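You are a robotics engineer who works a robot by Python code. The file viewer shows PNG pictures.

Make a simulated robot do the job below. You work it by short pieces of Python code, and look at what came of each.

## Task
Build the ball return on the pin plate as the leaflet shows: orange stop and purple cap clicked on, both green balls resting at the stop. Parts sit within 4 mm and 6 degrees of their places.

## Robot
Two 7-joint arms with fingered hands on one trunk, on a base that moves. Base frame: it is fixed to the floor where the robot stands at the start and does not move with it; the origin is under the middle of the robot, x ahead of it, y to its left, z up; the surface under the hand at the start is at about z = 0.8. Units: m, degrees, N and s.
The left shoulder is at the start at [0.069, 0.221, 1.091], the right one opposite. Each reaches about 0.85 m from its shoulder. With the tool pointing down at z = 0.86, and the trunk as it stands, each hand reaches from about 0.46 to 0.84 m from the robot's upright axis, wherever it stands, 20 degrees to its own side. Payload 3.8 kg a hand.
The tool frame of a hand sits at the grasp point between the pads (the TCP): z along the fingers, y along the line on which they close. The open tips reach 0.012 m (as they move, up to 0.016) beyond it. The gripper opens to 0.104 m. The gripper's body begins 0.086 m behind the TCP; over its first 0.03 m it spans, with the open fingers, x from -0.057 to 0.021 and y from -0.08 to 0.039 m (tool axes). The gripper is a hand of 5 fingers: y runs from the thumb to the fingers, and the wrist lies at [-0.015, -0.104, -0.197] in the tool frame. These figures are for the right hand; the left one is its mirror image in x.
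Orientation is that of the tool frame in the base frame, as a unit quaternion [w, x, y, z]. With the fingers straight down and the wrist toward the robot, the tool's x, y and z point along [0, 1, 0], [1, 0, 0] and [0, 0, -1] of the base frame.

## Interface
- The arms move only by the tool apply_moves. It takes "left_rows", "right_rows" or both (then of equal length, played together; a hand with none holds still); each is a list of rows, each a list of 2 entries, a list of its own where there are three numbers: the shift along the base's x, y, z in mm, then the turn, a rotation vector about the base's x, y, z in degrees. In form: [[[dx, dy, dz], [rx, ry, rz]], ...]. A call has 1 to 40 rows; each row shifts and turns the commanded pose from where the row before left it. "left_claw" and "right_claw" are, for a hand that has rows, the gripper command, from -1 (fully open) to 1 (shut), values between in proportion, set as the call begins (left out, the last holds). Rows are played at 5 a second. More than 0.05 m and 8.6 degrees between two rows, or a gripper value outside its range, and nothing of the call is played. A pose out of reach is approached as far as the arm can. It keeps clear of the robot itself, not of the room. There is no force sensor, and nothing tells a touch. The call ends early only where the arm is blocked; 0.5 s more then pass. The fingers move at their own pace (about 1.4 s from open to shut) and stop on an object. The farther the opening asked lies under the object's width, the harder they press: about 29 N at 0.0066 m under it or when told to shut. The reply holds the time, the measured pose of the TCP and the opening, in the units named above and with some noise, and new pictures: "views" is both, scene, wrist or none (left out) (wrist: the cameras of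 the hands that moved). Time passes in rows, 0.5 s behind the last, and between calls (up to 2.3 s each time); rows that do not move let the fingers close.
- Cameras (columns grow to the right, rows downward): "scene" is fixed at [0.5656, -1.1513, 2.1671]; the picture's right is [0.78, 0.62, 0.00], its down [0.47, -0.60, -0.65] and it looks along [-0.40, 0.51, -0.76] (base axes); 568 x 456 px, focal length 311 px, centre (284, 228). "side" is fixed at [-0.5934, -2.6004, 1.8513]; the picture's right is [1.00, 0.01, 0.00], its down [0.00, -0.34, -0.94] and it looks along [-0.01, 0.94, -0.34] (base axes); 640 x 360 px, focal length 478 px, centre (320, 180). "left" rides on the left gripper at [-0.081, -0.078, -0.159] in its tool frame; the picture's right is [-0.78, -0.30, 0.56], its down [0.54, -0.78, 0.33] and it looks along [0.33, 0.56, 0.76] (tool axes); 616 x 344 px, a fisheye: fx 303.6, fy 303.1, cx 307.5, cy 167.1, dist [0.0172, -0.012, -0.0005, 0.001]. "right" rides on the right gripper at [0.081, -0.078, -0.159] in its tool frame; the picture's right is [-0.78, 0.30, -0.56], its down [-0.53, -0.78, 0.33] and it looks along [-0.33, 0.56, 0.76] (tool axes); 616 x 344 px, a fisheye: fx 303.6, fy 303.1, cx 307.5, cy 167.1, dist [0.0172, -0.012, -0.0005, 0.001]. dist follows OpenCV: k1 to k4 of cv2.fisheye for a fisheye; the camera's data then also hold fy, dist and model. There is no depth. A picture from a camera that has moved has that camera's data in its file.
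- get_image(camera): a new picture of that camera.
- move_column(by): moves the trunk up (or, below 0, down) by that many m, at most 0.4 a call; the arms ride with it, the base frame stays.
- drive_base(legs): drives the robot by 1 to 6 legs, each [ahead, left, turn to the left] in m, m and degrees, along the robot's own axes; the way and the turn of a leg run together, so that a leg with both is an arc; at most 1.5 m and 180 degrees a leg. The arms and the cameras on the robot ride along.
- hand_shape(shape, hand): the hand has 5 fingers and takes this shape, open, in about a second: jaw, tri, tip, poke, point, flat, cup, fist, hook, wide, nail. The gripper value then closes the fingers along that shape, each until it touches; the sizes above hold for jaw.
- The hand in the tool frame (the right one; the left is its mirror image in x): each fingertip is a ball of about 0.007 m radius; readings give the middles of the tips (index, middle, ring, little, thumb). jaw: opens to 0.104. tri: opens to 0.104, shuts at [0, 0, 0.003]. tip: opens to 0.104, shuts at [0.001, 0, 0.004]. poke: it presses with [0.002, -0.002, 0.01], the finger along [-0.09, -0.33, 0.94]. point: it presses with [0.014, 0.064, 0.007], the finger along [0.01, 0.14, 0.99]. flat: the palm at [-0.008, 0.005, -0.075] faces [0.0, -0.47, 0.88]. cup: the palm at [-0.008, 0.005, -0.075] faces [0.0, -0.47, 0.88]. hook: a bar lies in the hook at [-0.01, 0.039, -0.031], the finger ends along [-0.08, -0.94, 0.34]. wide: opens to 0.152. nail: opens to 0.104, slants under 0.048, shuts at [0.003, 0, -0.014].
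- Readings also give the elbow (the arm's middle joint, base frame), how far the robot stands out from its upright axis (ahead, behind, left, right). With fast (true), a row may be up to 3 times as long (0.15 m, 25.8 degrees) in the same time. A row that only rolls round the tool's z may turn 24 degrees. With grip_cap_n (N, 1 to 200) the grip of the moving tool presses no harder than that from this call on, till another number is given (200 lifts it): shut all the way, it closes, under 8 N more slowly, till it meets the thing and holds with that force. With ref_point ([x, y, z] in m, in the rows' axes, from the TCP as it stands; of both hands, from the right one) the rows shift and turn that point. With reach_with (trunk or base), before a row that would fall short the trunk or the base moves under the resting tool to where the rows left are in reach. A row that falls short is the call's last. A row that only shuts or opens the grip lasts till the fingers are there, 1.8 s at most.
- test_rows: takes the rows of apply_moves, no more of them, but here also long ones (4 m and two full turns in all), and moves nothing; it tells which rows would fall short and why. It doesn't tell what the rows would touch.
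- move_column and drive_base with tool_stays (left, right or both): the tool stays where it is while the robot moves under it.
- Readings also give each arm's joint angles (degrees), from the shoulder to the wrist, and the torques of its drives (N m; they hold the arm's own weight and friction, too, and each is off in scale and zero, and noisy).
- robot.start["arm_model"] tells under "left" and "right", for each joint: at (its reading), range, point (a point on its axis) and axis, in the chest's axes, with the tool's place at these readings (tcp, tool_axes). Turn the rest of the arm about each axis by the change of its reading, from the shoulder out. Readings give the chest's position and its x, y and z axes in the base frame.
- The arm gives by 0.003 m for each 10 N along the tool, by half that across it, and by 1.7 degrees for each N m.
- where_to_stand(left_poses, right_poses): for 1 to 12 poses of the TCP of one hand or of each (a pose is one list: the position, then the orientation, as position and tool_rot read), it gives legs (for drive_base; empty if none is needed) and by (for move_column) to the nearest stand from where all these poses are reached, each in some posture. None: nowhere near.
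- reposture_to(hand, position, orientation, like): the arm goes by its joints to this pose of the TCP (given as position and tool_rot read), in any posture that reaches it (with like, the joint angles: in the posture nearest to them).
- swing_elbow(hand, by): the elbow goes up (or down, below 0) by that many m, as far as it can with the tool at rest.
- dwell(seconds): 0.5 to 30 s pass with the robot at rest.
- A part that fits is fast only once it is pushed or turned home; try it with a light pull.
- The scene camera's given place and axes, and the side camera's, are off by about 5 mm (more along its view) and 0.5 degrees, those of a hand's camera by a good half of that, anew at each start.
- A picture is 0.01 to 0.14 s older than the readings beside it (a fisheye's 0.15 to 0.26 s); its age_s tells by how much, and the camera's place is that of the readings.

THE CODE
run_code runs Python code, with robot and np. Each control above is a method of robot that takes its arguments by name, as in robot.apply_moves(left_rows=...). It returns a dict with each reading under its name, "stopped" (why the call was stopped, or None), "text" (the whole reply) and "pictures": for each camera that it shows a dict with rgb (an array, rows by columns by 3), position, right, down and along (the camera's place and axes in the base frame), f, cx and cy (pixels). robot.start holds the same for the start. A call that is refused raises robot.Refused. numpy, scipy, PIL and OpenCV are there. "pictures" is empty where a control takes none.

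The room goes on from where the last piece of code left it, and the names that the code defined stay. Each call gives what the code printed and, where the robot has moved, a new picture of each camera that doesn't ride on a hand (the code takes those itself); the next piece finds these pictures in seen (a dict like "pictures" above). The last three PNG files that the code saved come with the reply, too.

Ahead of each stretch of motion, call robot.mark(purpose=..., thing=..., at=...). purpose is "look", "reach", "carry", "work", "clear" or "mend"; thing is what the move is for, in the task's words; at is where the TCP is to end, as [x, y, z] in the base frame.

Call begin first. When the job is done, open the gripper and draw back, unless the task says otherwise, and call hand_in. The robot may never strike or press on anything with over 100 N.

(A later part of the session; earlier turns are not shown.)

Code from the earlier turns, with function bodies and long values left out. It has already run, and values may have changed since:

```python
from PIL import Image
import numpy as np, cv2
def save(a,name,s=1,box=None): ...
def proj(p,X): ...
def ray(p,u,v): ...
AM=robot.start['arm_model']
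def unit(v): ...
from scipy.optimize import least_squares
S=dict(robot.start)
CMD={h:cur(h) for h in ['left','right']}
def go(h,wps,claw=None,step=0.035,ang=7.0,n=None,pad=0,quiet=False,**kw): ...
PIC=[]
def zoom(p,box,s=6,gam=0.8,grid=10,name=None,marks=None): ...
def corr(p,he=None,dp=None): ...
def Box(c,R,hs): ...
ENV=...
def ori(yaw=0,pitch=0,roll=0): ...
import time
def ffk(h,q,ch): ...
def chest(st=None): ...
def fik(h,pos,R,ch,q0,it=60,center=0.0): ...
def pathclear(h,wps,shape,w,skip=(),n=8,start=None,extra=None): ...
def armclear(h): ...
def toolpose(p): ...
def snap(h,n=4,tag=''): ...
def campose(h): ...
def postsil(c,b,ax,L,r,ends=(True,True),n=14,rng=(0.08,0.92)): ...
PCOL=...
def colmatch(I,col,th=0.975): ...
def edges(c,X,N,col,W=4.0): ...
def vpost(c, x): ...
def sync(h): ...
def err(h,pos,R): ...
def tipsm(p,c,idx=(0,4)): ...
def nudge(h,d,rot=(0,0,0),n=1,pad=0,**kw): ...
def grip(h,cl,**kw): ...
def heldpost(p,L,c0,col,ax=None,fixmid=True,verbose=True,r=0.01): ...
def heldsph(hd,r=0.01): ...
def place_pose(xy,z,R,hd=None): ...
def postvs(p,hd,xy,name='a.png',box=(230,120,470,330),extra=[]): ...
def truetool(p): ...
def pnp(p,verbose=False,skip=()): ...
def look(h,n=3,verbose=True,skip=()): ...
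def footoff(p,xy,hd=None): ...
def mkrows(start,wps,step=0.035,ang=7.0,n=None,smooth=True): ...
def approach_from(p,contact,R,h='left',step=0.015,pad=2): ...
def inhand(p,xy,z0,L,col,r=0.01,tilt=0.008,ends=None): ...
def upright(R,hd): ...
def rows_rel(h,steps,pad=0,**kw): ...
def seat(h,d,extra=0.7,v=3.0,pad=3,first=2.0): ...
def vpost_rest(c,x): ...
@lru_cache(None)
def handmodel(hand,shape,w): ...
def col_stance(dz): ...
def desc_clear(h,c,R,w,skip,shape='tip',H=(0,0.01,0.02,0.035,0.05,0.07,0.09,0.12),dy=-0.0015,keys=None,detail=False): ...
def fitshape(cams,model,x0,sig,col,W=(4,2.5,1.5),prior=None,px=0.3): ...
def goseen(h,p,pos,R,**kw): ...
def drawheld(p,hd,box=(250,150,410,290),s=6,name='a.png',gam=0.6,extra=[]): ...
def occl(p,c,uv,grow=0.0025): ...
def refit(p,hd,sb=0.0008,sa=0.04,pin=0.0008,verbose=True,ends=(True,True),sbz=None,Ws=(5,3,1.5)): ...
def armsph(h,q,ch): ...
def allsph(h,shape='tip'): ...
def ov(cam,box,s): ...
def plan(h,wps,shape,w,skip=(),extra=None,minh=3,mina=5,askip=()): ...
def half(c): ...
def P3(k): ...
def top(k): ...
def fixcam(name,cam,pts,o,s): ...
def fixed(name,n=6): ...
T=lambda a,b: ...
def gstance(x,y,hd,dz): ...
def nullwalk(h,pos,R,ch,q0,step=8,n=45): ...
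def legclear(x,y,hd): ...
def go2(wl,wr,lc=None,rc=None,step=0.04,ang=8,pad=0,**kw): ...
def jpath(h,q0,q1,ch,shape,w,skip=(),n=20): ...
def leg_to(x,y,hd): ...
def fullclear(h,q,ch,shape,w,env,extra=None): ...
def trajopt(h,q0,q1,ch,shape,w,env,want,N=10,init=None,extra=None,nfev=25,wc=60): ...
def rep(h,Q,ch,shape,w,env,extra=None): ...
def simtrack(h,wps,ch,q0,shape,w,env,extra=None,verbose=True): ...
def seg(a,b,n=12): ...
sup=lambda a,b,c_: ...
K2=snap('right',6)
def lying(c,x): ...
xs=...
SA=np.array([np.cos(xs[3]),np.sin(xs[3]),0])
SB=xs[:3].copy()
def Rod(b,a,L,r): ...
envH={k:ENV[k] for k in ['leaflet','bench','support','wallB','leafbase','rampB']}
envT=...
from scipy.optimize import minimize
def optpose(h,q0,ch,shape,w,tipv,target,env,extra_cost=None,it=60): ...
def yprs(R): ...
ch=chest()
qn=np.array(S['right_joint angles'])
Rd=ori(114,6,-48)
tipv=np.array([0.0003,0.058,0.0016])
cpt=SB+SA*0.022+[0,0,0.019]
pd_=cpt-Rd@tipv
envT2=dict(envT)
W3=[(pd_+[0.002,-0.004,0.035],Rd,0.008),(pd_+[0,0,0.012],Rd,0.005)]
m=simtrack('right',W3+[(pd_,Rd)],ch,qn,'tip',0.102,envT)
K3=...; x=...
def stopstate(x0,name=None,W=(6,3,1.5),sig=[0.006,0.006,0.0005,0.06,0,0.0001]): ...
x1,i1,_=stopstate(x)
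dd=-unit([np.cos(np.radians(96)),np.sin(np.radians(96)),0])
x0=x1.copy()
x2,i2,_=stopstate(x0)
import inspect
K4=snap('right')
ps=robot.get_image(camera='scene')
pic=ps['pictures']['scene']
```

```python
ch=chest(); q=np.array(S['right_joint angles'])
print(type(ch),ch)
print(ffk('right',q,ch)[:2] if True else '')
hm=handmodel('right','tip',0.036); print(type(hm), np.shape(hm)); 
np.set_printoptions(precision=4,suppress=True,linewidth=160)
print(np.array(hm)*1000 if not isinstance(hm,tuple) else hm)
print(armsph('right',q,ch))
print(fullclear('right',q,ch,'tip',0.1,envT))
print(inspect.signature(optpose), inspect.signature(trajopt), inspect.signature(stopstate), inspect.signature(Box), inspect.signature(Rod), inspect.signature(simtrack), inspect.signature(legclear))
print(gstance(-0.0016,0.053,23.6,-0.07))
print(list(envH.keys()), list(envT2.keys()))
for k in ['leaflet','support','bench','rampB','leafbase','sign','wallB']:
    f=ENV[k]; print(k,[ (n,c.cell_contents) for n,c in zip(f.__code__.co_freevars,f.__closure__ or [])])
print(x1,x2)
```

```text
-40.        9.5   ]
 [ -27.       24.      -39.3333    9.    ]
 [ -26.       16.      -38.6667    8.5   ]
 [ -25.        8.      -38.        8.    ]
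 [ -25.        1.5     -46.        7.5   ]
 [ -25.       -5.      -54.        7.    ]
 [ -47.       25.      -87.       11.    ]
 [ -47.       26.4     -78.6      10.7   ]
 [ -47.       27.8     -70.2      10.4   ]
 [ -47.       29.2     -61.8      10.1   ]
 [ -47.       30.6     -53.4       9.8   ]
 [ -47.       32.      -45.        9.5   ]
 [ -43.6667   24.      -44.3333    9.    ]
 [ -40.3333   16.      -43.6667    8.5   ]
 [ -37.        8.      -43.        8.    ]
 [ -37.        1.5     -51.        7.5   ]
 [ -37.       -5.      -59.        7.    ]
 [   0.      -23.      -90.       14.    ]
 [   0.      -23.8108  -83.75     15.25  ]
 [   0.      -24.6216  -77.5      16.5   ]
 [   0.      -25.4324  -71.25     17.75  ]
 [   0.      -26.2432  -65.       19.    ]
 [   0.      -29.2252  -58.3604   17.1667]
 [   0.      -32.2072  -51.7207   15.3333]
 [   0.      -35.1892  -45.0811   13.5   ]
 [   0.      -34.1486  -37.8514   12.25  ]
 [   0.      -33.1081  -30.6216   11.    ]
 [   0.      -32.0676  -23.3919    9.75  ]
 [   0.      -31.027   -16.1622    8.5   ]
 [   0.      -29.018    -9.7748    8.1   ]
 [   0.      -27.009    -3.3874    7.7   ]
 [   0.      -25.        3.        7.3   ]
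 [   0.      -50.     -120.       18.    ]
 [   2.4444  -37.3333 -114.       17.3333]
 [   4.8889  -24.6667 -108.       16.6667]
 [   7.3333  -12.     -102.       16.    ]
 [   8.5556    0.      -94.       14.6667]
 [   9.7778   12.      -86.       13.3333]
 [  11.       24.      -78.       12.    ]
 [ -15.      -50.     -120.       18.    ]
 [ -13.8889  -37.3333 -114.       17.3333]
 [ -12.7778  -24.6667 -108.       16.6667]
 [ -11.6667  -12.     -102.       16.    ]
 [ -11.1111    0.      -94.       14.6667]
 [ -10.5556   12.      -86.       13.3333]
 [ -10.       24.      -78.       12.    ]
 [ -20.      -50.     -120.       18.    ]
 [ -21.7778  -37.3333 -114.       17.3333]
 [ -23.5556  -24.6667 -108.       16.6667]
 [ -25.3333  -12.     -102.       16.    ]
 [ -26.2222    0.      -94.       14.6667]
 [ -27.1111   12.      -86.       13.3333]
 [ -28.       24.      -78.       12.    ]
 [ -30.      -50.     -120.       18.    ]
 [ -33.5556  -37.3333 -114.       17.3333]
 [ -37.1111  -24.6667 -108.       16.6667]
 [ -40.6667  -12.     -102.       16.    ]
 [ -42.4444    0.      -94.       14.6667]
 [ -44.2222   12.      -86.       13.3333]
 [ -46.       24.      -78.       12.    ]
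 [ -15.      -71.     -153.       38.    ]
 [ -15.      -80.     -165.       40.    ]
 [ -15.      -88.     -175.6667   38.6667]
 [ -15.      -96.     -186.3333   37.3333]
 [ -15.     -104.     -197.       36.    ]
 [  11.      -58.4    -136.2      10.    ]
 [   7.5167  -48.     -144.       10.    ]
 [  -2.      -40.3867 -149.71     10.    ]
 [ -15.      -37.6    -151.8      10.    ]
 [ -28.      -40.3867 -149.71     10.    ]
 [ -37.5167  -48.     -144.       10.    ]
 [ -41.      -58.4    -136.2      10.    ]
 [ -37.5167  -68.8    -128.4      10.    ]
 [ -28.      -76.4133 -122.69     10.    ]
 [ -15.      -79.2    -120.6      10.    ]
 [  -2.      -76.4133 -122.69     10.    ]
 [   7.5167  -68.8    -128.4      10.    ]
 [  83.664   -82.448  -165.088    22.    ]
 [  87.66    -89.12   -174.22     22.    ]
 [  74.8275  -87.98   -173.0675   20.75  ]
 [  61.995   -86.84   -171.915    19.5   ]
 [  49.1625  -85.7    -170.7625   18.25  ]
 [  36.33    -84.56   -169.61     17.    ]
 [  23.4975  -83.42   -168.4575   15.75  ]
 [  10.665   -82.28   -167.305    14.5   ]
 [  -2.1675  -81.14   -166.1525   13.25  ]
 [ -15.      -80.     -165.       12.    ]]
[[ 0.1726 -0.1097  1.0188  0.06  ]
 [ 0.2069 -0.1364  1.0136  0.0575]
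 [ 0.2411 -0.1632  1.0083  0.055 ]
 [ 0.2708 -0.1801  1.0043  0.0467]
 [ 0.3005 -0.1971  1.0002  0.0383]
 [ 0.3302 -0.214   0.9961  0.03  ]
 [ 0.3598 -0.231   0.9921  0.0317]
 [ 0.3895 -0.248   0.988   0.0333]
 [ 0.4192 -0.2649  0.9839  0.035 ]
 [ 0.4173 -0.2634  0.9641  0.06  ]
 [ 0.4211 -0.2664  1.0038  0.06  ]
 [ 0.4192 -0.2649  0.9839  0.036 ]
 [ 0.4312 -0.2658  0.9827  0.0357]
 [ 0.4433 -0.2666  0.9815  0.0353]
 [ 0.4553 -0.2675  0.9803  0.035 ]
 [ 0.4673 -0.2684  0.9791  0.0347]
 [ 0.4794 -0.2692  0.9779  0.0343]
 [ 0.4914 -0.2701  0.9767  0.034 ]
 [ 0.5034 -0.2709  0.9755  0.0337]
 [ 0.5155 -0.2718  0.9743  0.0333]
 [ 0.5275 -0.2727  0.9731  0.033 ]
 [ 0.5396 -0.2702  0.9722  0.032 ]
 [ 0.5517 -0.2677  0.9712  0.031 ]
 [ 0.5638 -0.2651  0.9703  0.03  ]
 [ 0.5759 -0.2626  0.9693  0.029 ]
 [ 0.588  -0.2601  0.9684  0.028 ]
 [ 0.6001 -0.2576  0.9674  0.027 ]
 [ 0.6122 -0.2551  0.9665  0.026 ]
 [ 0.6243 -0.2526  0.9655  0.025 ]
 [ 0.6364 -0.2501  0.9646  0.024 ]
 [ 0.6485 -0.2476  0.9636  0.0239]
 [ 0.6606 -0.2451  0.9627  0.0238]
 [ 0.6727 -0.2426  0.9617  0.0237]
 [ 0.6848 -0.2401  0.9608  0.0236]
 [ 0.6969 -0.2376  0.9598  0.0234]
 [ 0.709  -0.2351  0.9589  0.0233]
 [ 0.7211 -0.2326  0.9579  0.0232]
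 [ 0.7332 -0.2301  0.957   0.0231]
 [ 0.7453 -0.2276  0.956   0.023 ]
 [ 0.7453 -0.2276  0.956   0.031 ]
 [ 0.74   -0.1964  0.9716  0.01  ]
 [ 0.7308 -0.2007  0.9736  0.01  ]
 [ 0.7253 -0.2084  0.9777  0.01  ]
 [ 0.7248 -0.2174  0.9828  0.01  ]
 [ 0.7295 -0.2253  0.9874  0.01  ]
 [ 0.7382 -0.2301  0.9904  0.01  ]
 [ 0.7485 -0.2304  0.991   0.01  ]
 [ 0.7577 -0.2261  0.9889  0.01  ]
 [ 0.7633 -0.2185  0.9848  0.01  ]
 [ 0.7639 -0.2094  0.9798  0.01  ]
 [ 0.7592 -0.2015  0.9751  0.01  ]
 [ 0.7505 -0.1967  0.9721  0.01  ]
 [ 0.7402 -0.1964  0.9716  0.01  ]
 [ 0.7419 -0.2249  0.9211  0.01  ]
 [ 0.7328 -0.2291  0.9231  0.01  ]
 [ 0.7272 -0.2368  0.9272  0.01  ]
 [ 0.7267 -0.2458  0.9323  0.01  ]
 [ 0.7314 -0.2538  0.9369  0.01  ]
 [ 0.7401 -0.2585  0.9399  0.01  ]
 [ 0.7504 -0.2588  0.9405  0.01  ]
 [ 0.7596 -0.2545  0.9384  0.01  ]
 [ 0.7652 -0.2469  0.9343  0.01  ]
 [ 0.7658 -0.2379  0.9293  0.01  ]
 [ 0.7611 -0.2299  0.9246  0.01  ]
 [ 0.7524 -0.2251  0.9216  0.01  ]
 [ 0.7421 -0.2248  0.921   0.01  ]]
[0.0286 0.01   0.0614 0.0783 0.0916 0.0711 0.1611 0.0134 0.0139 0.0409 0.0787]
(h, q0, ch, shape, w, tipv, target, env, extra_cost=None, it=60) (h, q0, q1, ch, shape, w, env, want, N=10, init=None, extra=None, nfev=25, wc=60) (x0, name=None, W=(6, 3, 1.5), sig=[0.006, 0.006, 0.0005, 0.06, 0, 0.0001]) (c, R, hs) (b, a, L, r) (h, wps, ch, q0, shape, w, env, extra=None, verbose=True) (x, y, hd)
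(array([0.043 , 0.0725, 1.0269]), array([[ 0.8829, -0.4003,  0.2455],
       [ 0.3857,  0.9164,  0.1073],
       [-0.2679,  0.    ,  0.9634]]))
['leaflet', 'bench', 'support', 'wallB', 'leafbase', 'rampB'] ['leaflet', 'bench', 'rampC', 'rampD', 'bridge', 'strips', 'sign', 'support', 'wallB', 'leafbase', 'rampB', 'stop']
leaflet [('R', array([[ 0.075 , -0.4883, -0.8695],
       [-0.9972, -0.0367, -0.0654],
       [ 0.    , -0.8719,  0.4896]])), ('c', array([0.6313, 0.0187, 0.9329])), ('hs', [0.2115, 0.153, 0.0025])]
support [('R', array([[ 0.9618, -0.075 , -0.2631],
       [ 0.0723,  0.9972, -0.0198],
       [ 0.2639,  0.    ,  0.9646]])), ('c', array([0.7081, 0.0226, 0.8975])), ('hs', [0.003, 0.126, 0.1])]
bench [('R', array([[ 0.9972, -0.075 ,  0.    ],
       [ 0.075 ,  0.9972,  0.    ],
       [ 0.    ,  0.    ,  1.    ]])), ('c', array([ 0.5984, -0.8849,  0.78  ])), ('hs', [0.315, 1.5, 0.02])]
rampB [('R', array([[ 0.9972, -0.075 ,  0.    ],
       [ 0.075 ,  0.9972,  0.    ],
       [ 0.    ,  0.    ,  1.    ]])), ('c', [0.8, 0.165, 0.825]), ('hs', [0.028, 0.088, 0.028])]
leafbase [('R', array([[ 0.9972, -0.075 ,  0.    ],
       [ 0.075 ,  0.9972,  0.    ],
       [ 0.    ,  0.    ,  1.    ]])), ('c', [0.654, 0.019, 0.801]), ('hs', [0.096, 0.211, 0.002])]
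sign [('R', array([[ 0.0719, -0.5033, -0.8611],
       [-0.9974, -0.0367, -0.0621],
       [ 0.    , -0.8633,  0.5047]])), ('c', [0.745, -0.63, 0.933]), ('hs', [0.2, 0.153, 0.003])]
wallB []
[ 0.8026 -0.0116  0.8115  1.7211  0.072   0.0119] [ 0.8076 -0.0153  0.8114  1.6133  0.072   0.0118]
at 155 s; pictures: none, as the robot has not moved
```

```python
np.set_printoptions(precision=4,suppress=True,linewidth=170)
print(ffk('right',q,ch))
NE=np.array([0.8076,-0.0153,0.812]); AXA=np.radians(92.4)
envP={k:ENV[k] for k in ['leaflet','bench','support','wallB','leafbase','rampB','sign','bridge']}
def ypr(R):
    r=least_squares(lambda a:(ori(*a)-R).ravel(),[np.degrees(np.arctan2(R[1,1],R[0,1])),0,0]); return r.x
def pinchopt(h,q0,beta_max,free_base=False,base0=(-0.0016,0.053,23.6),dz0=-0.07,ne=NE,axa=AXA,smin=0.006,tilt=10,fix_dz=False,it=80):
    ax=np.array([np.cos(axa),np.sin(axa),0]); nr=np.array([ax[1],-ax[0],0])
    w=0.024/np.cos(np.radians(beta_max))+0.014*(1/np.cos(np.radians(beta_max))-1)+0.010
    hm=np.array(handmodel(h,'tip',round(w,3)))
    tipm=hm[:,2]>-0.012
    rg=np.array(AM[h]['range'],float)
    def unpack(x):
        qq=x[:7]*57.3; dz=x[7]/3; b=(base0[0]+x[8]/3,base0[1]+x[9]/3,base0[2]+x[10]*57.3)
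        return qq,dz,b
    def cons(x):
        qq,dz,b=unpack(x); c_=gstance(*b,dz); p,R=ffk(h,qq,c_)[:2]
        P=hm[:,:3]@R.T+p; A=armsph(h,qq,c_)[10:]
        out=[]
        for k,f in envP.items():
            d=f(P)-hm[:,3]
            if k=='bench': d=np.where(tipm,d+0.006,d)
            out.append(np.sort(d)[:4]-x[11]/10)
            if k in('leaflet','support','bench','wallB','bridge'):
                out.append(np.sort(f(A[:,:3])-A[:,3])[:3]-x[11]/10-0.002)
        c=p+R[:,2]*0.003-ne; s=c@ax; yv=R[:,1]
        sb=abs(yv@ax)/max(abs(yv@nr),1e-3)
        out.append([s-0.019*sb-smin, (np.tan(np.radians(beta_max))-sb)*0.05, (np.sin(np.radians(tilt))-abs(yv[2]))*0.1, 0.0025-c[2], c[2]+0.001, 0.0005-abs(c@nr)])
        return np.concatenate(out)*30
    x0=np.r_[np.array(q0)/57.3,dz0*3,0,0,0,0]
    bnd=[((a+6)/57.3,(b-6)/57.3) for a,b in rg]; bnd[3]=(14/57.3,bnd[3][1])
    bnd+=[(dz0*3,dz0*3) if fix_dz else (-0.18*3,0.1*3)]+([(-0.3,0.0),(-0.15,0.15),(-0.3,0.3)] if free_base else [(0,0)]*3)+[(-0.5,0.3)]
    r=minimize(lambda x:-x[11]*10+0.002*np.sum((x[:7]-x0[:7])**2),x0,constraints={'type':'ineq','fun':cons},bounds=bnd,method='SLSQP',options=dict(maxiter=it,ftol=1e-5))
    qq,dz,b=unpack(r.x); c_=gstance(*b,dz); p,R=ffk(h,qq,c_)[:2]
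    return dict(t=r.x[11]*100,viol=cons(r.x).min()/30*1000,q=qq,dz=dz,b=b,p=p,R=R,ypr=ypr(R),wr=p+R@np.array([-0.015 if h=='right' else 0.015,-0.104,-0.197]),w=w,cl=fullclear(h,qq,c_,'tip',w,envP))
t0=time.time()
RES={}
for nm,q0 in [('b_flip',[105,58,-111,50,-1,45,147]),('b_norm',[86,58,-73,51,145,-48,-17]),('cur',[93,61,-77,49,-34,62,30])]:
    for bm in (10,25,35,45):
        o=pinchopt('right',q0,bm); RES[nm,bm]=o
        print(nm,bm,'t %.1f viol %.1f dz %.3f'%(o['t'],o['viol'],o['dz']),o['q'].round(),o['ypr'].round(),o['p'],o['wr'],(o['cl']*1000).round(), round(time.time()-t0))
```

```text
(array([ 0.8204, -0.0623,  0.8255]), array([[-0.6399, -0.4121,  0.6486],
       [-0.2032,  0.9047,  0.3743],
       [-0.7411,  0.1077, -0.6627]]), array([[ 0.1447, -0.0465,  1.0188],
       [ 0.1726, -0.1097,  1.0188],
       [ 0.2411, -0.1632,  1.0083],
       [ 0.4192, -0.2649,  0.9839],
       [ 0.5275, -0.2727,  0.9731],
       [ 0.7453, -0.2276,  0.956 ],
       [ 0.7601, -0.1812,  0.9305]]), array([[ 0.4042, -0.9147,  0.0001],
       [-0.2267, -0.1003, -0.9688],
       [ 0.7821, -0.6115, -0.1197],
       [ 0.0934, -0.0748,  0.9928],
       [ 0.9764,  0.2019, -0.0767],
       [-0.0329,  0.4901,  0.8711],
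       [ 0.27  ,  0.8434, -0.4644]]))
b_flip 10 t 1.4 viol -0.0 dz -0.103 [ 112.   63. -111.   61.  -16.   36.  164.] [12.  6. 51.] [ 0.807  -0.0084  0.8164] [ 0.7297 -0.1921  0.9169] [  3.   1.   1.   1.  23.  72. 198. 108.] 0
b_flip 25 t 1.1 viol -0.0 dz -0.087 [ 110.   61. -113.   58.   -9.   36.  157.] [12.  6. 52.] [ 0.807  -0.0083  0.8163] [ 0.7299 -0.1935  0.9143] [  3.   1.   1.   1.  22.  72. 198. 106.] 1
b_flip 35 t 0.7 viol -0.0 dz -0.072 [ 106.   59. -113.   55.   -3.   37.  152.] [13.  7. 53.] [ 0.807  -0.0083  0.8163] [ 0.7299 -0.1954  0.9106] [  3.   1.   1.   1.  20.  71. 198. 103.] 1
b_flip 45 t 0.1 viol -0.0 dz -0.074 [ 105.   59. -111.   55.   -0.   38.  148.] [13.  9. 54.] [ 0.807  -0.0083  0.8162] [ 0.729  -0.1986  0.903 ] [  7.   0.   0.   0.  17.  70. 195. 102.] 1
b_norm 10 t 1.4 viol -0.0 dz -0.079 [ 87.  61. -76.  57. 141. -40.  -8.] [12.  6. 51.] [ 0.807  -0.0084  0.8164] [ 0.7297 -0.1921  0.9169] [  3.   1.   1.   1.  23.  72. 197.  96.] 1
b_norm 25 t 1.1 viol -0.0 dz -0.074 [ 86.  60. -76.  56. 143. -40. -11.] [12.  6. 52.] [ 0.807  -0.0083  0.8163] [ 0.7299 -0.1935  0.9143] [  4.   1.   1.   1.  22.  72. 196.  94.] 1
b_norm 35 t 0.7 viol -0.0 dz -0.079 [ 86.  61. -74.  56. 144. -40. -12.] [13.  7. 53.] [ 0.807  -0.0083  0.8163] [ 0.7299 -0.1954  0.9106] [  7.   1.   1.   1.  20.  71. 195.  95.] 2
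b_norm 45 t 0.1 viol -0.0 dz -0.082 [ 84.  61. -72.  56. 146. -40. -15.] [13.  9. 54.] [ 0.807  -0.0083  0.8162] [ 0.729  -0.1986  0.903 ] [ 10.   0.   0.   0.  17.  70. 192.  96.] 2
cur 10 t 26.5 viol -58.6 dz -0.089 [ 113.   25. -134.   24.   11.   91.   -3.] [166. -10. -62.] [0.7404 0.1532 0.8434] [ 0.7823 -0.0293  0.965 ] [-25.  30. -26.  42.  27.   1. 345.   6.] 6
cur 25 t -49.0 viol -21.5 dz -0.175 [110.  32. -77.  16. -34.  96.   3.] [157. -11. -70.] [0.8003 0.0914 0.8123] [ 0.8108 -0.1087  0.9107] [-32. -17.  -6.  20.  -2. -13. 280. -70.] 11
cur 35 t -4.3 viol -0.0 dz -0.175 [107.  52. -74.  38. -36.  88.  15.] [147.  -8. -66.] [0.8057 0.0018 0.8157] [ 0.7873 -0.1932  0.9229] [ -2.  -4.  -4.  21.   1.  49. 197.  27.] 12
cur 45 t -1.7 viol -0.0 dz -0.180 [109.  55. -81.  44. -29.  80.  33.] [137.   5. -59.] [0.8044 0.0077 0.8161] [ 0.7792 -0.1872  0.922 ] [  0.   1.  -2.  23.  -2.  36. 196.  44.] 13
at 155 s; pictures: none, as the robot has not moved
```

```python
print([k for k in PIC])
def crop(p,c,hw=45,s=7,gam=0.7):
    a=np.asarray(p['rgb']).astype(float)
    u,v=int(c[0]),int(c[1])
    a=a[max(0,v-hw):v+hw,u-hw:u+hw]
    a=(255*(a/255)**gam).clip(0,255).astype(np.uint8)
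    a=cv2.resize(a,None,fx=s,fy=s,interpolation=cv2.INTER_CUBIC)
    return np.rot90(a)
ims=[crop(p,(318,155)) for p in (K3,K4)]
Image.fromarray(np.hstack(ims)).save('cmp.png')
for p in (K2,K3,K4):
    print({k:(np.round(v,4) if k!='rgb' and not isinstance(v,(str,dict)) else (v if isinstance(v,str) else '')) for k,v in p.items() if k not in('rgb','dist')})
print(list(K4.keys()))
```

```text
[[0, 0, 0],
        [0, 0, 0],
        [1, 0, 0],
        ...,
        [1, 1, 1],
        [1, 0, 0],
        [0, 0, 0]],

       [[0, 0, 0],
        [1, 0, 0],
        [1, 0, 0],
        ...,
        [0, 0, 0],
        [0, 0, 0],
        [0, 1, 0]],

       [[1, 0, 0],
        [0, 0, 0],
        [0, 0, 0],
        ...,
        [0, 0, 0],
        [0, 0, 0],
        [1, 0, 0]]], shape=(344, 616, 3), dtype=uint8), 'hand': 'right', 'tcp': array([ 0.8209, -0.0437,  0.8379]), 'R': array([[-0.6376, -0.4101,  0.6521],
       [-0.2052,  0.9064,  0.3693],
       [-0.7425,  0.1016, -0.6621]]), 'tag': '', 't': 144.7, 'tips': array([[ 0.0003,  0.0591,  0.0019],
       [-0.0089, -0.0037, -0.0463],
       [-0.0246, -0.0066, -0.0548],
       [-0.0366, -0.0077, -0.0625],
       [ 0.0006, -0.0588,  0.0018]]), 'base': [-0.0016, 0.053, 23.6]}, {'position': array([ 0.6961, -0.1903,  0.8612]), 'right': array([0.0111, 0.2201, 0.9754]), 'down': array([ 0.877 , -0.4708,  0.0963]), 'along': array([ 0.4805,  0.8543, -0.1982]), 'f': 303.6, 'cx': 307.5, 'cy': 167.1, 'fy': 303.1, 'dist': array([ 0.0172, -0.012 , -0.0005,  0.001 ]), 'model': 'fisheye', 'age_s': 0.218, 'rgb': array([[[0, 0, 0],
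        [0, 1, 1],
        [0, 0, 0],
        ...,
        [0, 0, 0],
        [0, 0, 0],
        [1, 0, 1]],

       [[0, 1, 1],
        [0, 0, 0],
        [0, 0, 1],
        ...,
        [1, 1, 1],
        [0, 0, 0],
        [0, 0, 0]],

       [[0, 0, 0],
        [0, 0, 1],
        [0, 1, 1],
        ...,
        [0, 0, 0],
        [0, 1, 0],
        [0, 0, 0]],

       ...,

       [[0, 0, 1],
        [1, 0, 0],
        [0, 0, 0],
        ...,
        [0, 0, 0],
        [1, 1, 0],
        [0, 0, 0]],

       [[0, 0, 0],
        [1, 1, 0],
        [0, 0, 0],
        ...,
        [1, 0, 0],
        [0, 1, 0],
        [0, 0, 0]],

       [[1, 0, 0],
        [0, 0, 0],
        [0, 0, 0],
        ...,
        [1, 1, 1],
        [0, 0, 1],
        [0, 1, 1]]], shape=(344, 616, 3), dtype=uint8), 'hand': 'right', 'tcp': array([ 0.8189, -0.0438,  0.8239]), 'R': array([[-0.6381, -0.4108,  0.6511],
       [-0.2047,  0.9058,  0.3709],
       [-0.7422,  0.1033, -0.6622]]), 'tag': '', 't': 148.9, 'tips': array([[ 0.0003,  0.0591,  0.0019],
       [-0.0089, -0.0037, -0.0463],
       [-0.0246, -0.0066, -0.0548],
       [-0.0366, -0.0077, -0.0625],
       [ 0.0006, -0.0588,  0.0018]]), 'base': [-0.0016, 0.053, 23.6]}, {'position': array([ 0.6975, -0.2093,  0.8631]), 'right': array([0.0124, 0.2176, 0.976 ]), 'down': array([ 0.8772, -0.4709,  0.0938]), 'along': array([ 0.48  ,  0.8549, -0.1968]), 'f': 303.6, 'cx': 307.5, 'cy': 167.1, 'fy': 303.1, 'dist': array([ 0.0172, -0.012 , -0.0005,  0.001 ]), 'model': 'fisheye', 'age_s': 0.206, 'rgb': array([[[0, 0, 0],
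        [0, 0, 0],
        [0, 1, 0],
        ...,
        [1, 1, 0],
        [1, 0, 1],
        [0, 0, 0]],

       [[0, 0, 0],
        [1, 0, 0],
        [0, 0, 0],
        ...,
        [0, 0, 0],
        [0, 0, 0],
        [1, 1, 0]],

       [[0, 0, 0],
        [0, 0, 0],
        [1, 0, 1],
        ...,
        [0, 0, 1],
        [0, 1, 0],
        [1, 1, 1]],

       ...,

       [[1, 1, 1],
        [0, 0, 0],
        [0, 0, 0],
        ...,
        [1, 0, 1],
        [0, 0, 0],
        [0, 1, 0]],

       [[0, 0, 0],
        [0, 0, 0],
        [0, 1, 1],
        ...,
        [1, 0, 0],
        [1, 1, 0],
        [0, 0, 0]],

       [[0, 0, 0],
        [0, 0, 1],
        [0, 0, 0],
        ...,
        [1, 0, 1],
        [0, 0, 0],
        [0, 0, 1]]], shape=(344, 616, 3), dtype=uint8), 'hand': 'right', 'tcp': array([ 0.8202, -0.0627,  0.826 ]), 'R': array([[-0.6392, -0.4108,  0.6501],
       [-0.203 ,  0.9055,  0.3727],
       [-0.7418,  0.1063, -0.6622]]), 'tag': '', 't': 151.9, 'tips': array([[ 0.0008,  0.0545,  0.0029],
       [-0.0089, -0.0037, -0.0463],
       [-0.0246, -0.0066, -0.0548],
       [-0.0366, -0.0077, -0.0625],
       [ 0.0006, -0.0588,  0.0018]]), 'base': [-0.0016, 0.053, 23.6]}, {'position': array([ 0.6978, -0.2094,  0.8627]), 'right': array([0.0117, 0.2196, 0.9755]), 'down': array([ 0.8768, -0.4712,  0.0956]), 'along': array([ 0.4807,  0.8542, -0.198 ]), 'f': 303.6, 'cx': 307.5, 'cy': 167.1, 'fy': 303.1, 'dist': array([ 0.0172, -0.012 , -0.0005,  0.001 ]), 'model': 'fisheye', 'age_s': 0.23, 'rgb': array([[[1, 0, 0],
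        [1, 1, 1],
        [0, 0, 0],
        ...,
        [1, 1, 1],
        [1, 0, 1],
        [1, 0, 0]],

       [[0, 0, 0],
        [0, 0, 0],
        [0, 0, 0],
        ...,
        [1, 0, 0],
        [1, 1, 0],
        [0, 1, 0]],

       [[0, 0, 0],
        [1, 1, 0],
        [0, 0, 0],
        ...,
        [0, 0, 0],
        [1, 0, 0],
        [0, 1, 0]],

       ...,

       [[1, 1, 1],
        [0, 0, 0],
        [0, 0, 0],
        ...,
        [0, 0, 0],
        [1, 1, 0],
        [0, 1, 0]],

       [[0, 1, 0],
        [0, 1, 0],
        [1, 0, 0],
        ...,
        [1, 1, 0],
        [0, 0, 0],
        [1, 0, 1]],

       [[0, 0, 1],
        [0, 1, 1],
        [0, 0, 0],
        ...,
        [0, 0, 1],
        [0, 0, 1],
        [0, 0, 1]]], shape=(344, 616, 3), dtype=uint8), 'hand': 'right', 'tcp': array([ 0.8206, -0.063 ,  0.8255]), 'R': array([[-0.6386, -0.4104,  0.6509],
       [-0.2041,  0.906 ,  0.3709],
       [-0.7419,  0.1041, -0.6623]]), 'tag': '', 't': 151.9, 'tips': array([[ 0.0008,  0.0545,  0.0029],
       [-0.0089, -0.0037, -0.0463],
       [-0.0246, -0.0066, -0.0548],
       [-0.0366, -0.0077, -0.0625],
       [ 0.0006, -0.0588,  0.0018]]), 'base': [-0.0016, 0.053, 23.6]}]
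{'position': array([ 0.691 , -0.1999,  0.9148]), 'right': array([0.0835, 0.0579, 0.9948]), 'down': array([ 0.8921, -0.4493, -0.0488]), 'along': array([ 0.4442,  0.8915, -0.0892]), 'f': np.float64(303.6), 'cx': np.float64(307.5), 'cy': np.float64(167.1), 'fy': np.float64(303.1), 'model': 'fisheye', 'age_s': np.float64(0.212), 'hand': 'right', 'tcp': array([ 0.8071, -0.0451,  0.8933]), 'R': array([[-0.6903, -0.4213,  0.5882],
       [-0.1028,  0.8618,  0.4967],
       [-0.7162,  0.2824, -0.6383]]), 'tag': '', 't': np.float64(141.2), 'tips': array([[-0.0002,  0.0253,  0.0038],
       [-0.0089, -0.0037, -0.0463],
       [-0.0246, -0.0066, -0.0548],
       [-0.0366, -0.0077, -0.0625],
       [ 0.0004, -0.0264,  0.0022]]), 'base': array([-0.0016,  0.053 , 23.6   ])}
{'position': array([ 0.698 , -0.19  ,  0.8752]), 'right': array([0.0104, 0.2215, 0.9751]), 'down': array([ 0.8764, -0.4715,  0.0979]), 'along': array([ 0.4814,  0.8536, -0.199 ]), 'f': np.float64(303.6), 'cx': np.float64(307.5), 'cy': np.float64(167.1), 'fy': np.float64(303.1), 'model': 'fisheye', 'age_s': np.float64(0.223), 'hand': 'right', 'tcp': array([ 0.8209, -0.0437,  0.8379]), 'R': array([[-0.6376, -0.4101,  0.6521],
       [-0.2052,  0.9064,  0.3693],
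       [-0.7425,  0.1016, -0.6621]]), 'tag': '', 't': np.float64(144.7), 'tips': array([[ 0.0003,  0.0591,  0.0019],
       [-0.0089, -0.0037, -0.0463],
       [-0.0246, -0.0066, -0.0548],
       [-0.0366, -0.0077, -0.0625],
       [ 0.0006, -0.0588,  0.0018]]), 'base': array([-0.0016,  0.053 , 23.6   ])}
{'position': array([ 0.6978, -0.2094,  0.8627]), 'right': array([0.0117, 0.2196, 0.9755]), 'down': array([ 0.8768, -0.4712,  0.0956]), 'along': array([ 0.4807,  0.8542, -0.198 ]), 'f': np.float64(303.6), 'cx': np.float64(307.5), 'cy': np.float64(167.1), 'fy': np.float64(303.1), 'model': 'fisheye', 'age_s': np.float64(0.23), 'hand': 'right', 'tcp': array([ 0.8206, -0.063 ,  0.8255]), 'R': array([[-0.6386, -0.4104,  0.6509],
       [-0.2041,  0.906 ,  0.3709],
       [-0.7419,  0.1041, -0.6623]]), 'tag': '', 't': np.float64(151.9), 'tips': array([[ 0.0008,  0.0545,  0.0029],
       [-0.0089, -0.0037, -0.0463],
       [-0.0246, -0.0066, -0.0548],
       [-0.0366, -0.0077, -0.0625],
       [ 0.0006, -0.0588,  0.0018]]), 'base': array([-0.0016,  0.053 , 23.6   ])}
['position', 'right', 'down', 'along', 'f', 'cx', 'cy', 'fy', 'dist', 'model', 'age_s', 'rgb', 'hand', 'tcp', 'R', 'tag', 't', 'tips', 'base']
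at 155 s; pictures: cmp.png
```

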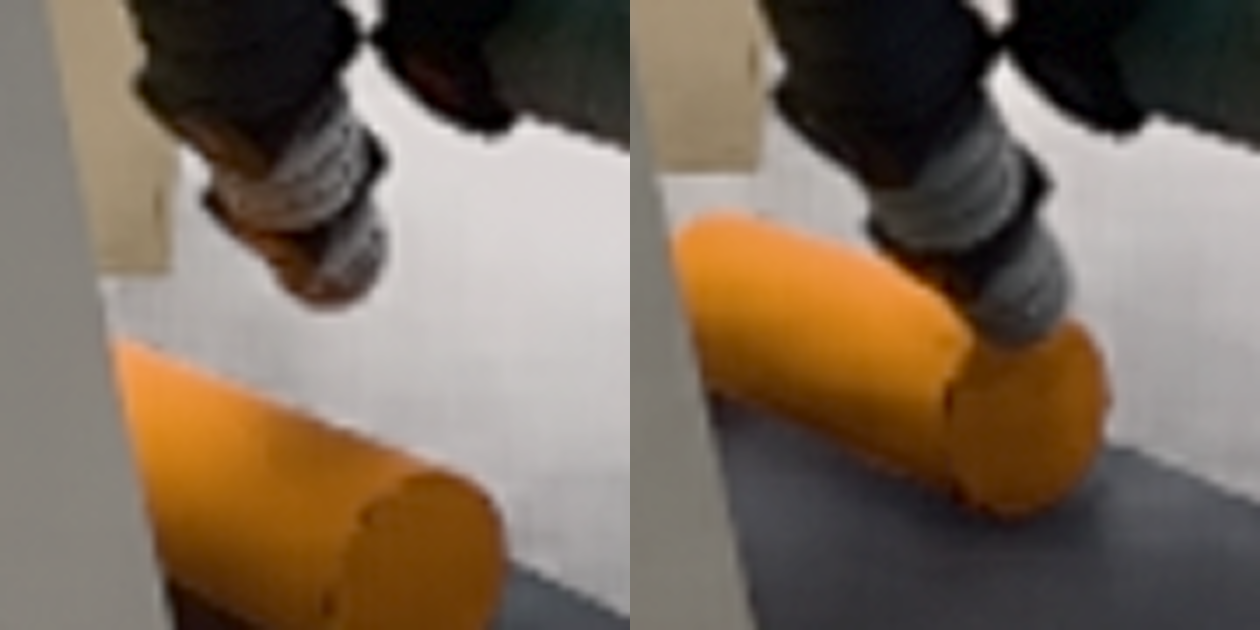

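```python
ch=chest(); q=np.array(S['right_joint angles'])
tipv=np.array([0.0003,0.0591,0.0019])
print(list(envP))
for yaw,pit,rol in [(114,6,-48),(110,7,-48),(106,7,-48),(110,7,-42),(110,7,-54),(114,7,-54),(106,7,-42),(102,7,-42)]:
    R=ori(yaw,pit,rol)
    for yt in (0.012,0.02):
        p=np.array([0.8058,yt,0.829])-R@tipv
        o=fik('right',p,R,ch,q)
        qq=o[0]
        print((yaw,pit,rol),yt,np.round(qq),np.round(o[1:],4),(fullclear('right',qq,ch,'tip',0.104,envP)*1000).round())
```

```text
['leaflet', 'bench', 'support', 'wallB', 'leafbase', 'rampB', 'sign', 'bridge']
Traceback (most recent call last):
  File "code94", line 10, in <module>
    print((yaw,pit,rol),yt,np.round(qq),np.round(o[1:],4),(fullclear('right',qq,ch,'tip',0.104,envP)*1000).round())
                                        ~~~~~~~~^^^^^^^^^
numpy._core._exceptions._UFuncOutputCastingError: Cannot cast ufunc 'multiply' output from dtype('float64') to dtype('bool') with casting rule 'same_kind'
at 155 s; pictures: none, as the robot has not moved
```

```python
for yaw,pit,rol in [(114,6,-48),(110,7,-48),(106,7,-48),(110,7,-42),(110,7,-54),(114,7,-54),(106,7,-42),(102,7,-42),(106,7,-54)]:
    R=ori(yaw,pit,rol)
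    for yt in (0.012,0.02):
        p=np.array([0.8058,yt,0.829])-R@tipv
        o=fik('right',p,R,ch,q)
        qq=o[0]
        print((yaw,pit,rol),yt,np.round(qq),o[1:],(fullclear('right',qq,ch,'tip',0.104,envP)*1000).round())
```

```text
(114, 6, -48) 0.012 [ 94.  58. -78.  48. -36.  61.  45.] (True,) [ 11.   9.  22.   4.  39.  57. 182.  76.]
(114, 6, -48) 0.02 [ 94.  58. -78.  48. -36.  60.  46.] (True,) [  5.   9.  22.   3.  39.  49. 190.  75.]
(110, 7, -48) 0.012 [ 93.  62. -78.  55. -35.  54.  49.] (True,) [ 10.   7.  15.  12.  36.  57. 184.  96.]
(110, 7, -48) 0.02 [ 93.  62. -78.  56. -36.  53.  49.] (True,) [  4.   7.  16.  11.  36.  50. 192.  94.]
(106, 7, -48) 0.012 [ 92.  66. -79.  62. -37.  47.  53.] (True,) [  4.   7.   9.  20.  36.  58. 189. 115.]
(106, 7, -48) 0.02 [ 93.  65. -79.  63. -37.  46.  54.] (True,) [ -2.   7.   9.  19.  36.  50. 197. 112.]
(110, 7, -42) 0.012 [ 96.  58. -80.  48. -38.  61.  54.] (True,) [  6.   7.  24.  12.  48.  57. 187.  77.]
(110, 7, -42) 0.02 [ 97.  58. -81.  49. -39.  60.  55.] (True,) [ -1.   7.  25.  11.  48.  50. 195.  75.]
(110, 7, -54) 0.012 [ 88.  65. -75.  61. -31.  48.  42.] (True,) [ 13.   7.   6.  12.  17.  57. 183. 112.]
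(110, 7, -54) 0.02 [ 88.  65. -76.  61. -32.  47.  43.] (True,) [  6.   7.   7.  11.  17.  49. 191. 110.]
(114, 7, -54) 0.012 [ 89.  61. -75.  53. -31.  55.  38.] (True,) [ 17.   7.  13.   4.  18.  57. 178.  92.]
(114, 7, -54) 0.02 [ 89.  61. -75.  54. -31.  54.  39.] (True,) [ 11.   7.  14.   3.  17.  49. 186.  90.]
(106, 7, -42) 0.012 [ 96.  62. -81.  56. -40.  54.  59.] (True,) [  2.   7.  18.  20.  47.  58. 190.  97.]
(106, 7, -42) 0.02 [ 96.  62. -82.  57. -40.  53.  60.] (True,) [ -4.   7.  18.  19.  48.  50. 198.  95.]
(102, 7, -42) 0.012 [ 96.  65. -82.  63. -42.  48.  64.] (True,) [ -4.   7.  12.  28.  47.  58. 196. 114.]
(102, 7, -42) 0.02 [ 96.  65. -83.  63. -42.  47.  65.] (True,) [-10.   7.  11.  27.  47.  50. 204. 111.]
(106, 7, -54) 0.012 [ 88.  68. -76.  67. -32.  41.  46.] (True,) [  5.   7.  -0.  20.  17.  58. 189. 122.]
(106, 7, -54) 0.02 [ 88.  68. -76.  68. -33.  40.  47.] (True,) [ -1.   7.   0.  19.  17.  50. 197. 118.]
at 155 s; pictures: none, as the robot has not moved
```

```python
Rd=ori(111,6.5,-51)
p0,R0_=CMD['right']
ph=np.array([0.8058,0.014,0.837])-Rd@tipv
wps=[(p0+[0,-0.001,0.009],R0_,0.005),(ph,Rd,0.006)]
print(simtrack('right',[(w[0],w[1]) for w in wps],ch,q,'tip',0.104,envP))
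robot.mark(purpose='mend',thing='orange stop',at=list(map(float,ph)))
go('right',wps,step=0.006,ang=2,pad=3)
K5=snap('right',n=6)
print(K5['tcp'],K5['tips'][0],K5['tcp']+K5['R']@K5['tips'][0])
Image.fromarray(np.hstack([crop(K4,(316,155),50,6),crop(K5,(316,155),50,6)])).save('cmp.png')
```

```text
[ 0.824 -0.064  0.833] [ 94.  61. -78.  49. -35.  62.  45.] True {'leaflet': 28, 'bench': 18, 'support': 18, 'wallB': 11}
[ 0.826 -0.041  0.832] [ 92.  63. -77.  57. -34.  52.  46.] True {'leaflet': 10, 'bench': 16, 'support': 15, 'wallB': 10}
0.009719837152836478
right t 158.0 pos [ 0.8244 -0.0402  0.8323] err mm [-1.3  1.2  0.6] rot err [-0.1 -0.5  0.2] w 0.0979 q [91.8, 63.8, -76.7, 58.4, -34.7, 52.0, 46.1] elbow [0.4121, -0.2773, 0.9804] tq [17.51, 1.09, 6.84, 0.19, 0.88, 0.08, -0.24] stopped None
[ 0.8231 -0.0412  0.8315] [-0.0001  0.0581  0.0032] [0.8045 0.0137 0.8358]
at 158 s; pictures: scene, side, cmp.png
```

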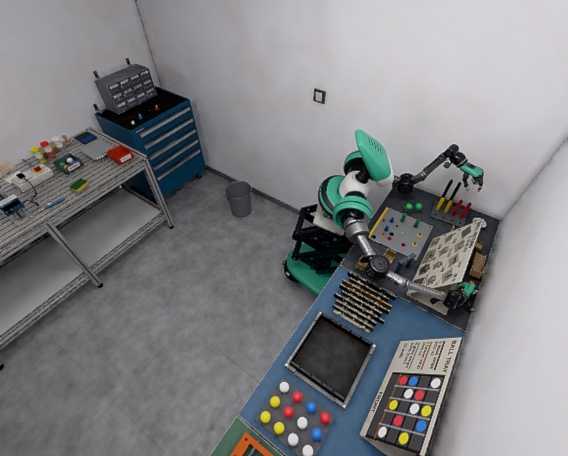

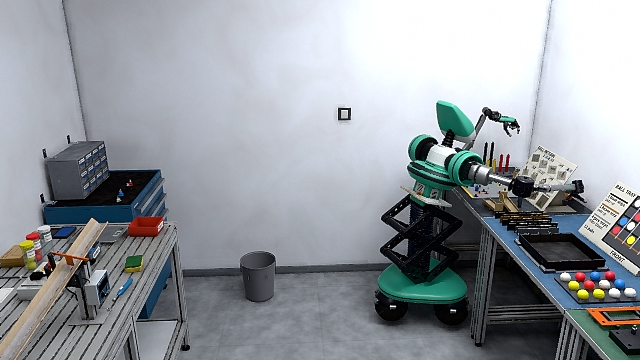

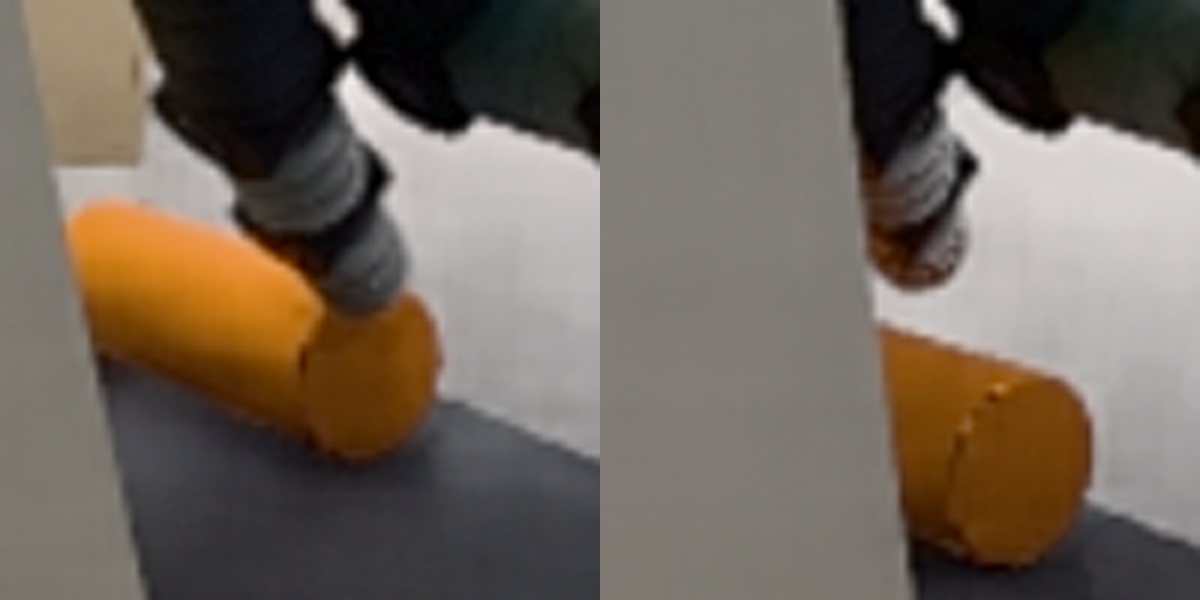

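```python
def cropm(p,c,marks,hw=50,s=8,gam=0.7):
    a=np.asarray(p['rgb']).astype(float); u,v=int(c[0]),int(c[1])
    a=a[v-hw:v+hw,u-hw:u+hw]; a=(255*(a/255)**gam).clip(0,255).astype(np.uint8)
    a=cv2.resize(a,None,fx=s,fy=s,interpolation=cv2.INTER_CUBIC).copy()
    for uv,col in marks:
        for m in np.atleast_2d(uv):
            cv2.circle(a,(int((m[0]-(u-hw)+0.5)*s),int((m[1]-(v-hw)+0.5)*s)),1,col,-1)
    return a
def ballsil(c,P,r,n=30):
    d=unit(P-c['position']); a=unit(np.cross(d,[0,0,1])); b=np.cross(d,a); t=np.linspace(0,2*np.pi,n)
    return proj(c,P+r*(np.outer(np.cos(t),a)+np.outer(np.sin(t),b)))
def cylpts(ne,ang,L=0.072,r=0.012):
    ax=np.array([np.cos(ang),np.sin(ang),0]); nr=np.array([ax[1],-ax[0],0]); t=np.linspace(0,2*np.pi,40)
    ring=r*(np.outer(np.cos(t),nr)+np.outer(np.sin(t),[0,0,1]))
    return np.vstack([ne+ring,ne+ax*L+ring])
out=[]
for K in (K4,K5):
    c=corr(K); tp_=K['tcp']+K['R']@K['tips'][0]
    o=fitshape([c],lying,np.array([0.8076,-0.012,0.8115,1.62,0.072,0.012]),[0.006,0.006,0.002,0.06,0,0.0001],'orange') if False else None
    out.append(np.rot90(cropm(K,(316,155),[(ballsil(c,tp_,0.007),(0,255,0)),(proj(c,cylpts(np.array([0.807,-0.009,0.812]),1.62)),(0,255,255))],s=7)))
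    print(c['position'],tp_)
Image.fromarray(np.hstack(out)).save('cmp.png')
print(PCOL.keys())
```

```text
[ 0.6948 -0.2131  0.8618] [ 0.7996 -0.0127  0.8286]
[ 0.6868 -0.184   0.8581] [0.8045 0.0137 0.8358]
dict_keys(['g', 'y', 'r', 'b', 'k', 'o', 'p', 'w'])
at 158 s; pictures: cmp.png
```

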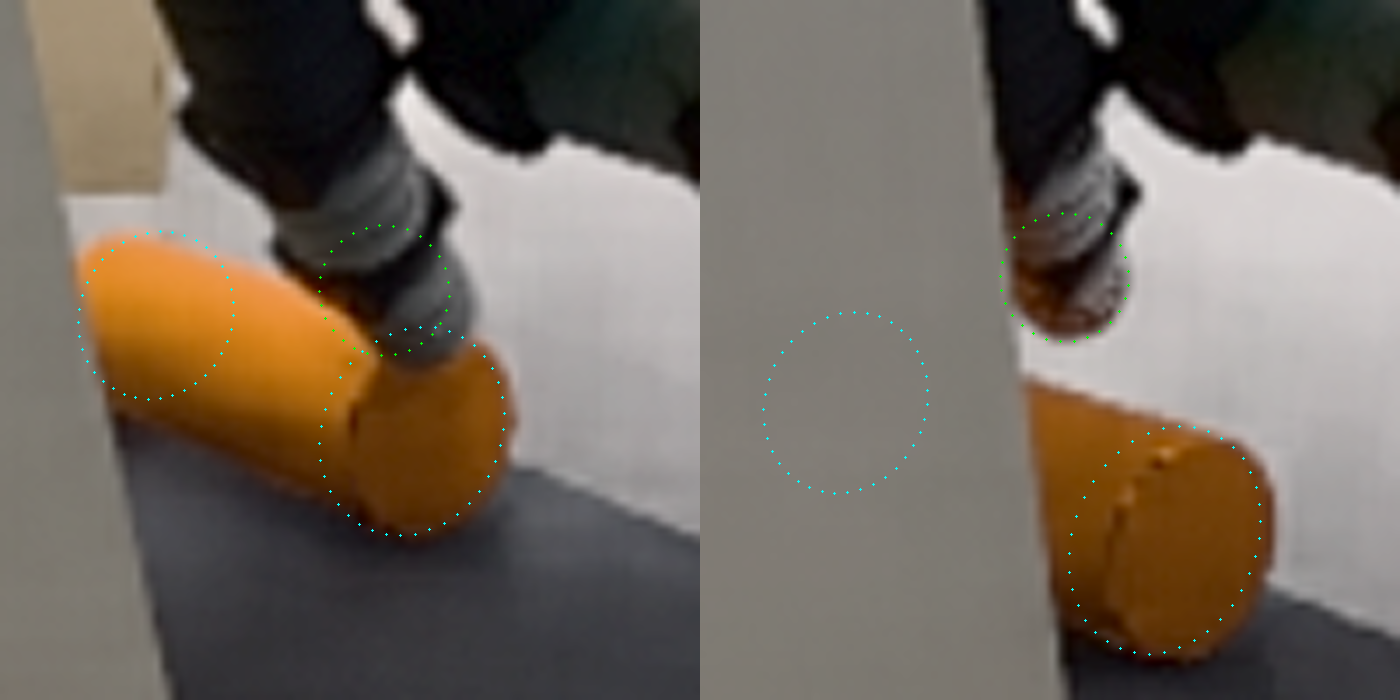

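```python
def uncrop(pts,c=(316,155),hw=50,s=7):
    pts=np.array(pts,float); W=2*hw*s
    return np.c_[(c[0]-hw)+(W-1-pts[:,1]+0.5)/s-0.5,(c[1]-hw)+(pts[:,0]+0.5)/s-0.5]
face4=uncrop([(513,410),(506,370),(490,345),(470,520),(425,543),(385,530),(357,480),(353,430),(362,385),(500,470)])
side4=uncrop([(135,232),(200,246),(115,412),(250,472),(350,517)])
far4=uncrop([(100,240),(80,268)])
face5=uncrop([(573,510),(565,465),(535,440),(465,458),(428,495),(410,555),(410,610),(440,652),(480,663),(530,640),(562,580)])
side5=uncrop([(325,375),(420,403),(500,428)])
def resid(x,K,face,side,far,dc):
    c=corr(K); o=c['position']+dc
    ne=x[:3]; ax=np.array([np.cos(x[3]),np.sin(x[3]),0]); r=x[4]; out=[]
    for P,uvs in ((ne,face),(ne+ax*0.072,far)):
        for uv in uvs:
            d=ray(c,*uv) if len(inspect.signature(ray).parameters)==3 else ray(c,uv)
            t=((P-o)@ax)/(d@ax); out.append(np.linalg.norm(o+t*d-P)-r)
    for uv in side:
        d=ray(c,*uv) if len(inspect.signature(ray).parameters)==3 else ray(c,uv)
        n=unit(np.cross(d,ax)); out.append(abs((ne-o)@n)-r)
    return np.array(out)
def fa(x):
    return np.r_[resid(x,K4,face4,side4,far4,x[5:8])/0.0003,resid(x,K5,face5,side5,[],np.zeros(3))/0.0003,x[5:8]/0.001,(x[2]-0.8-x[4])/0.0015,(x[4]-0.012)/0.0005]
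r=least_squares(fa,[0.808,-0.01,0.812,1.72,0.012,0,0,0],x_scale=[1e-3]*3+[0.01,1e-3,1e-3,1e-3,1e-3])
print(r.x,np.degrees(r.x[3]),np.sqrt(np.diag(np.linalg.inv(r.jac.T@r.jac))),np.round(r.fun,1))
xs_=r.x; ax=np.array([np.cos(xs_[3]),np.sin(xs_[3]),0]); nr=np.array([ax[1],-ax[0],0])
tp_=K5['tcp']+K5['R']@K5['tips'][0]; print('tip s,lat,up',(tp_-xs_[:3])@ax,(tp_-xs_[:3])@nr,tp_[2]-xs_[2])
C=np.linalg.inv(r.jac.T@r.jac); g=np.r_[-nr,-((tp_-xs_[:3])@ax)*-1,0,0,0,0]; print('sd lat',np.sqrt(g@C@g))
```

```text
[ 0.8129 -0.0057  0.8101  1.7327  0.0122  0.0009 -0.0008 -0.0005] 99.27825908632275 [0.0016 0.0023 0.0006 0.0071 0.0002 0.0005 0.0008 0.0002] [-1.9 -0.3  0.7  0.9  2.2  0.3 -2.5 -1.6  1.6 -2.6  2.1 -2.9  0.5  2.9  0.9  0.8  1.  -1.9  0.9  0.3 -1.8 -0.1 -1.3  0.2 -0.1  0.7  1.6 -2.3  0.6  0.9  0.6  0.9 -0.8
 -0.5 -1.4  0.5]
tip s,lat,up 0.020546200586299468 -0.0051063045874058625 0.02568690979143784
sd lat 0.001878181715234808
at 158 s; pictures: none, as the robot has not moved
```

```python
p0,R0_=CMD['right']
d=nr*0.0025+np.array([0,0,-0.0068])
robot.mark(purpose='mend',thing='orange stop',at=list(map(float,p0+d)))
go('right',[(p0+nr*0.0025+[0,0,-0.003],R0_,0.004),(p0+d,R0_,0.002)],step=0.003,pad=3)
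K6=snap('right',n=6)
tp_=K6['tcp']+K6['R']@K6['tips'][0]
print(CMD['right'][0],K6['tcp'],K6['tips'][0],tp_)
c=corr(K6)
Image.fromarray(np.hstack([np.rot90(cropm(K6,(316,155),[],s=7)),np.rot90(cropm(K6,(316,155),[(ballsil(c,tp_,0.007),(0,255,0)),(proj(c,cylpts(xs_[:3],xs_[3])),(0,255,255))],s=7))])).save('cmp.png')
```

```text
right t 160.0 pos [ 0.8279 -0.0421  0.8249] err mm [-0.3 -1.1 -0. ] rot err [-0.  -0.4  0.3] w 0.0995 q [91.1, 62.4, -76.4, 56.0, -34.2, 52.7, 44.7] elbow [0.415, -0.2716, 0.9788] tq [17.0, 1.68, 6.12, 0.6, 0.84, 0.1, -0.28] stopped None
[ 0.8282 -0.041   0.8249] [ 0.8278 -0.0414  0.8245] [-0.0003  0.0589  0.0022] [0.8082 0.014  0.8298]
at 160 s; pictures: scene, side, cmp.png
```

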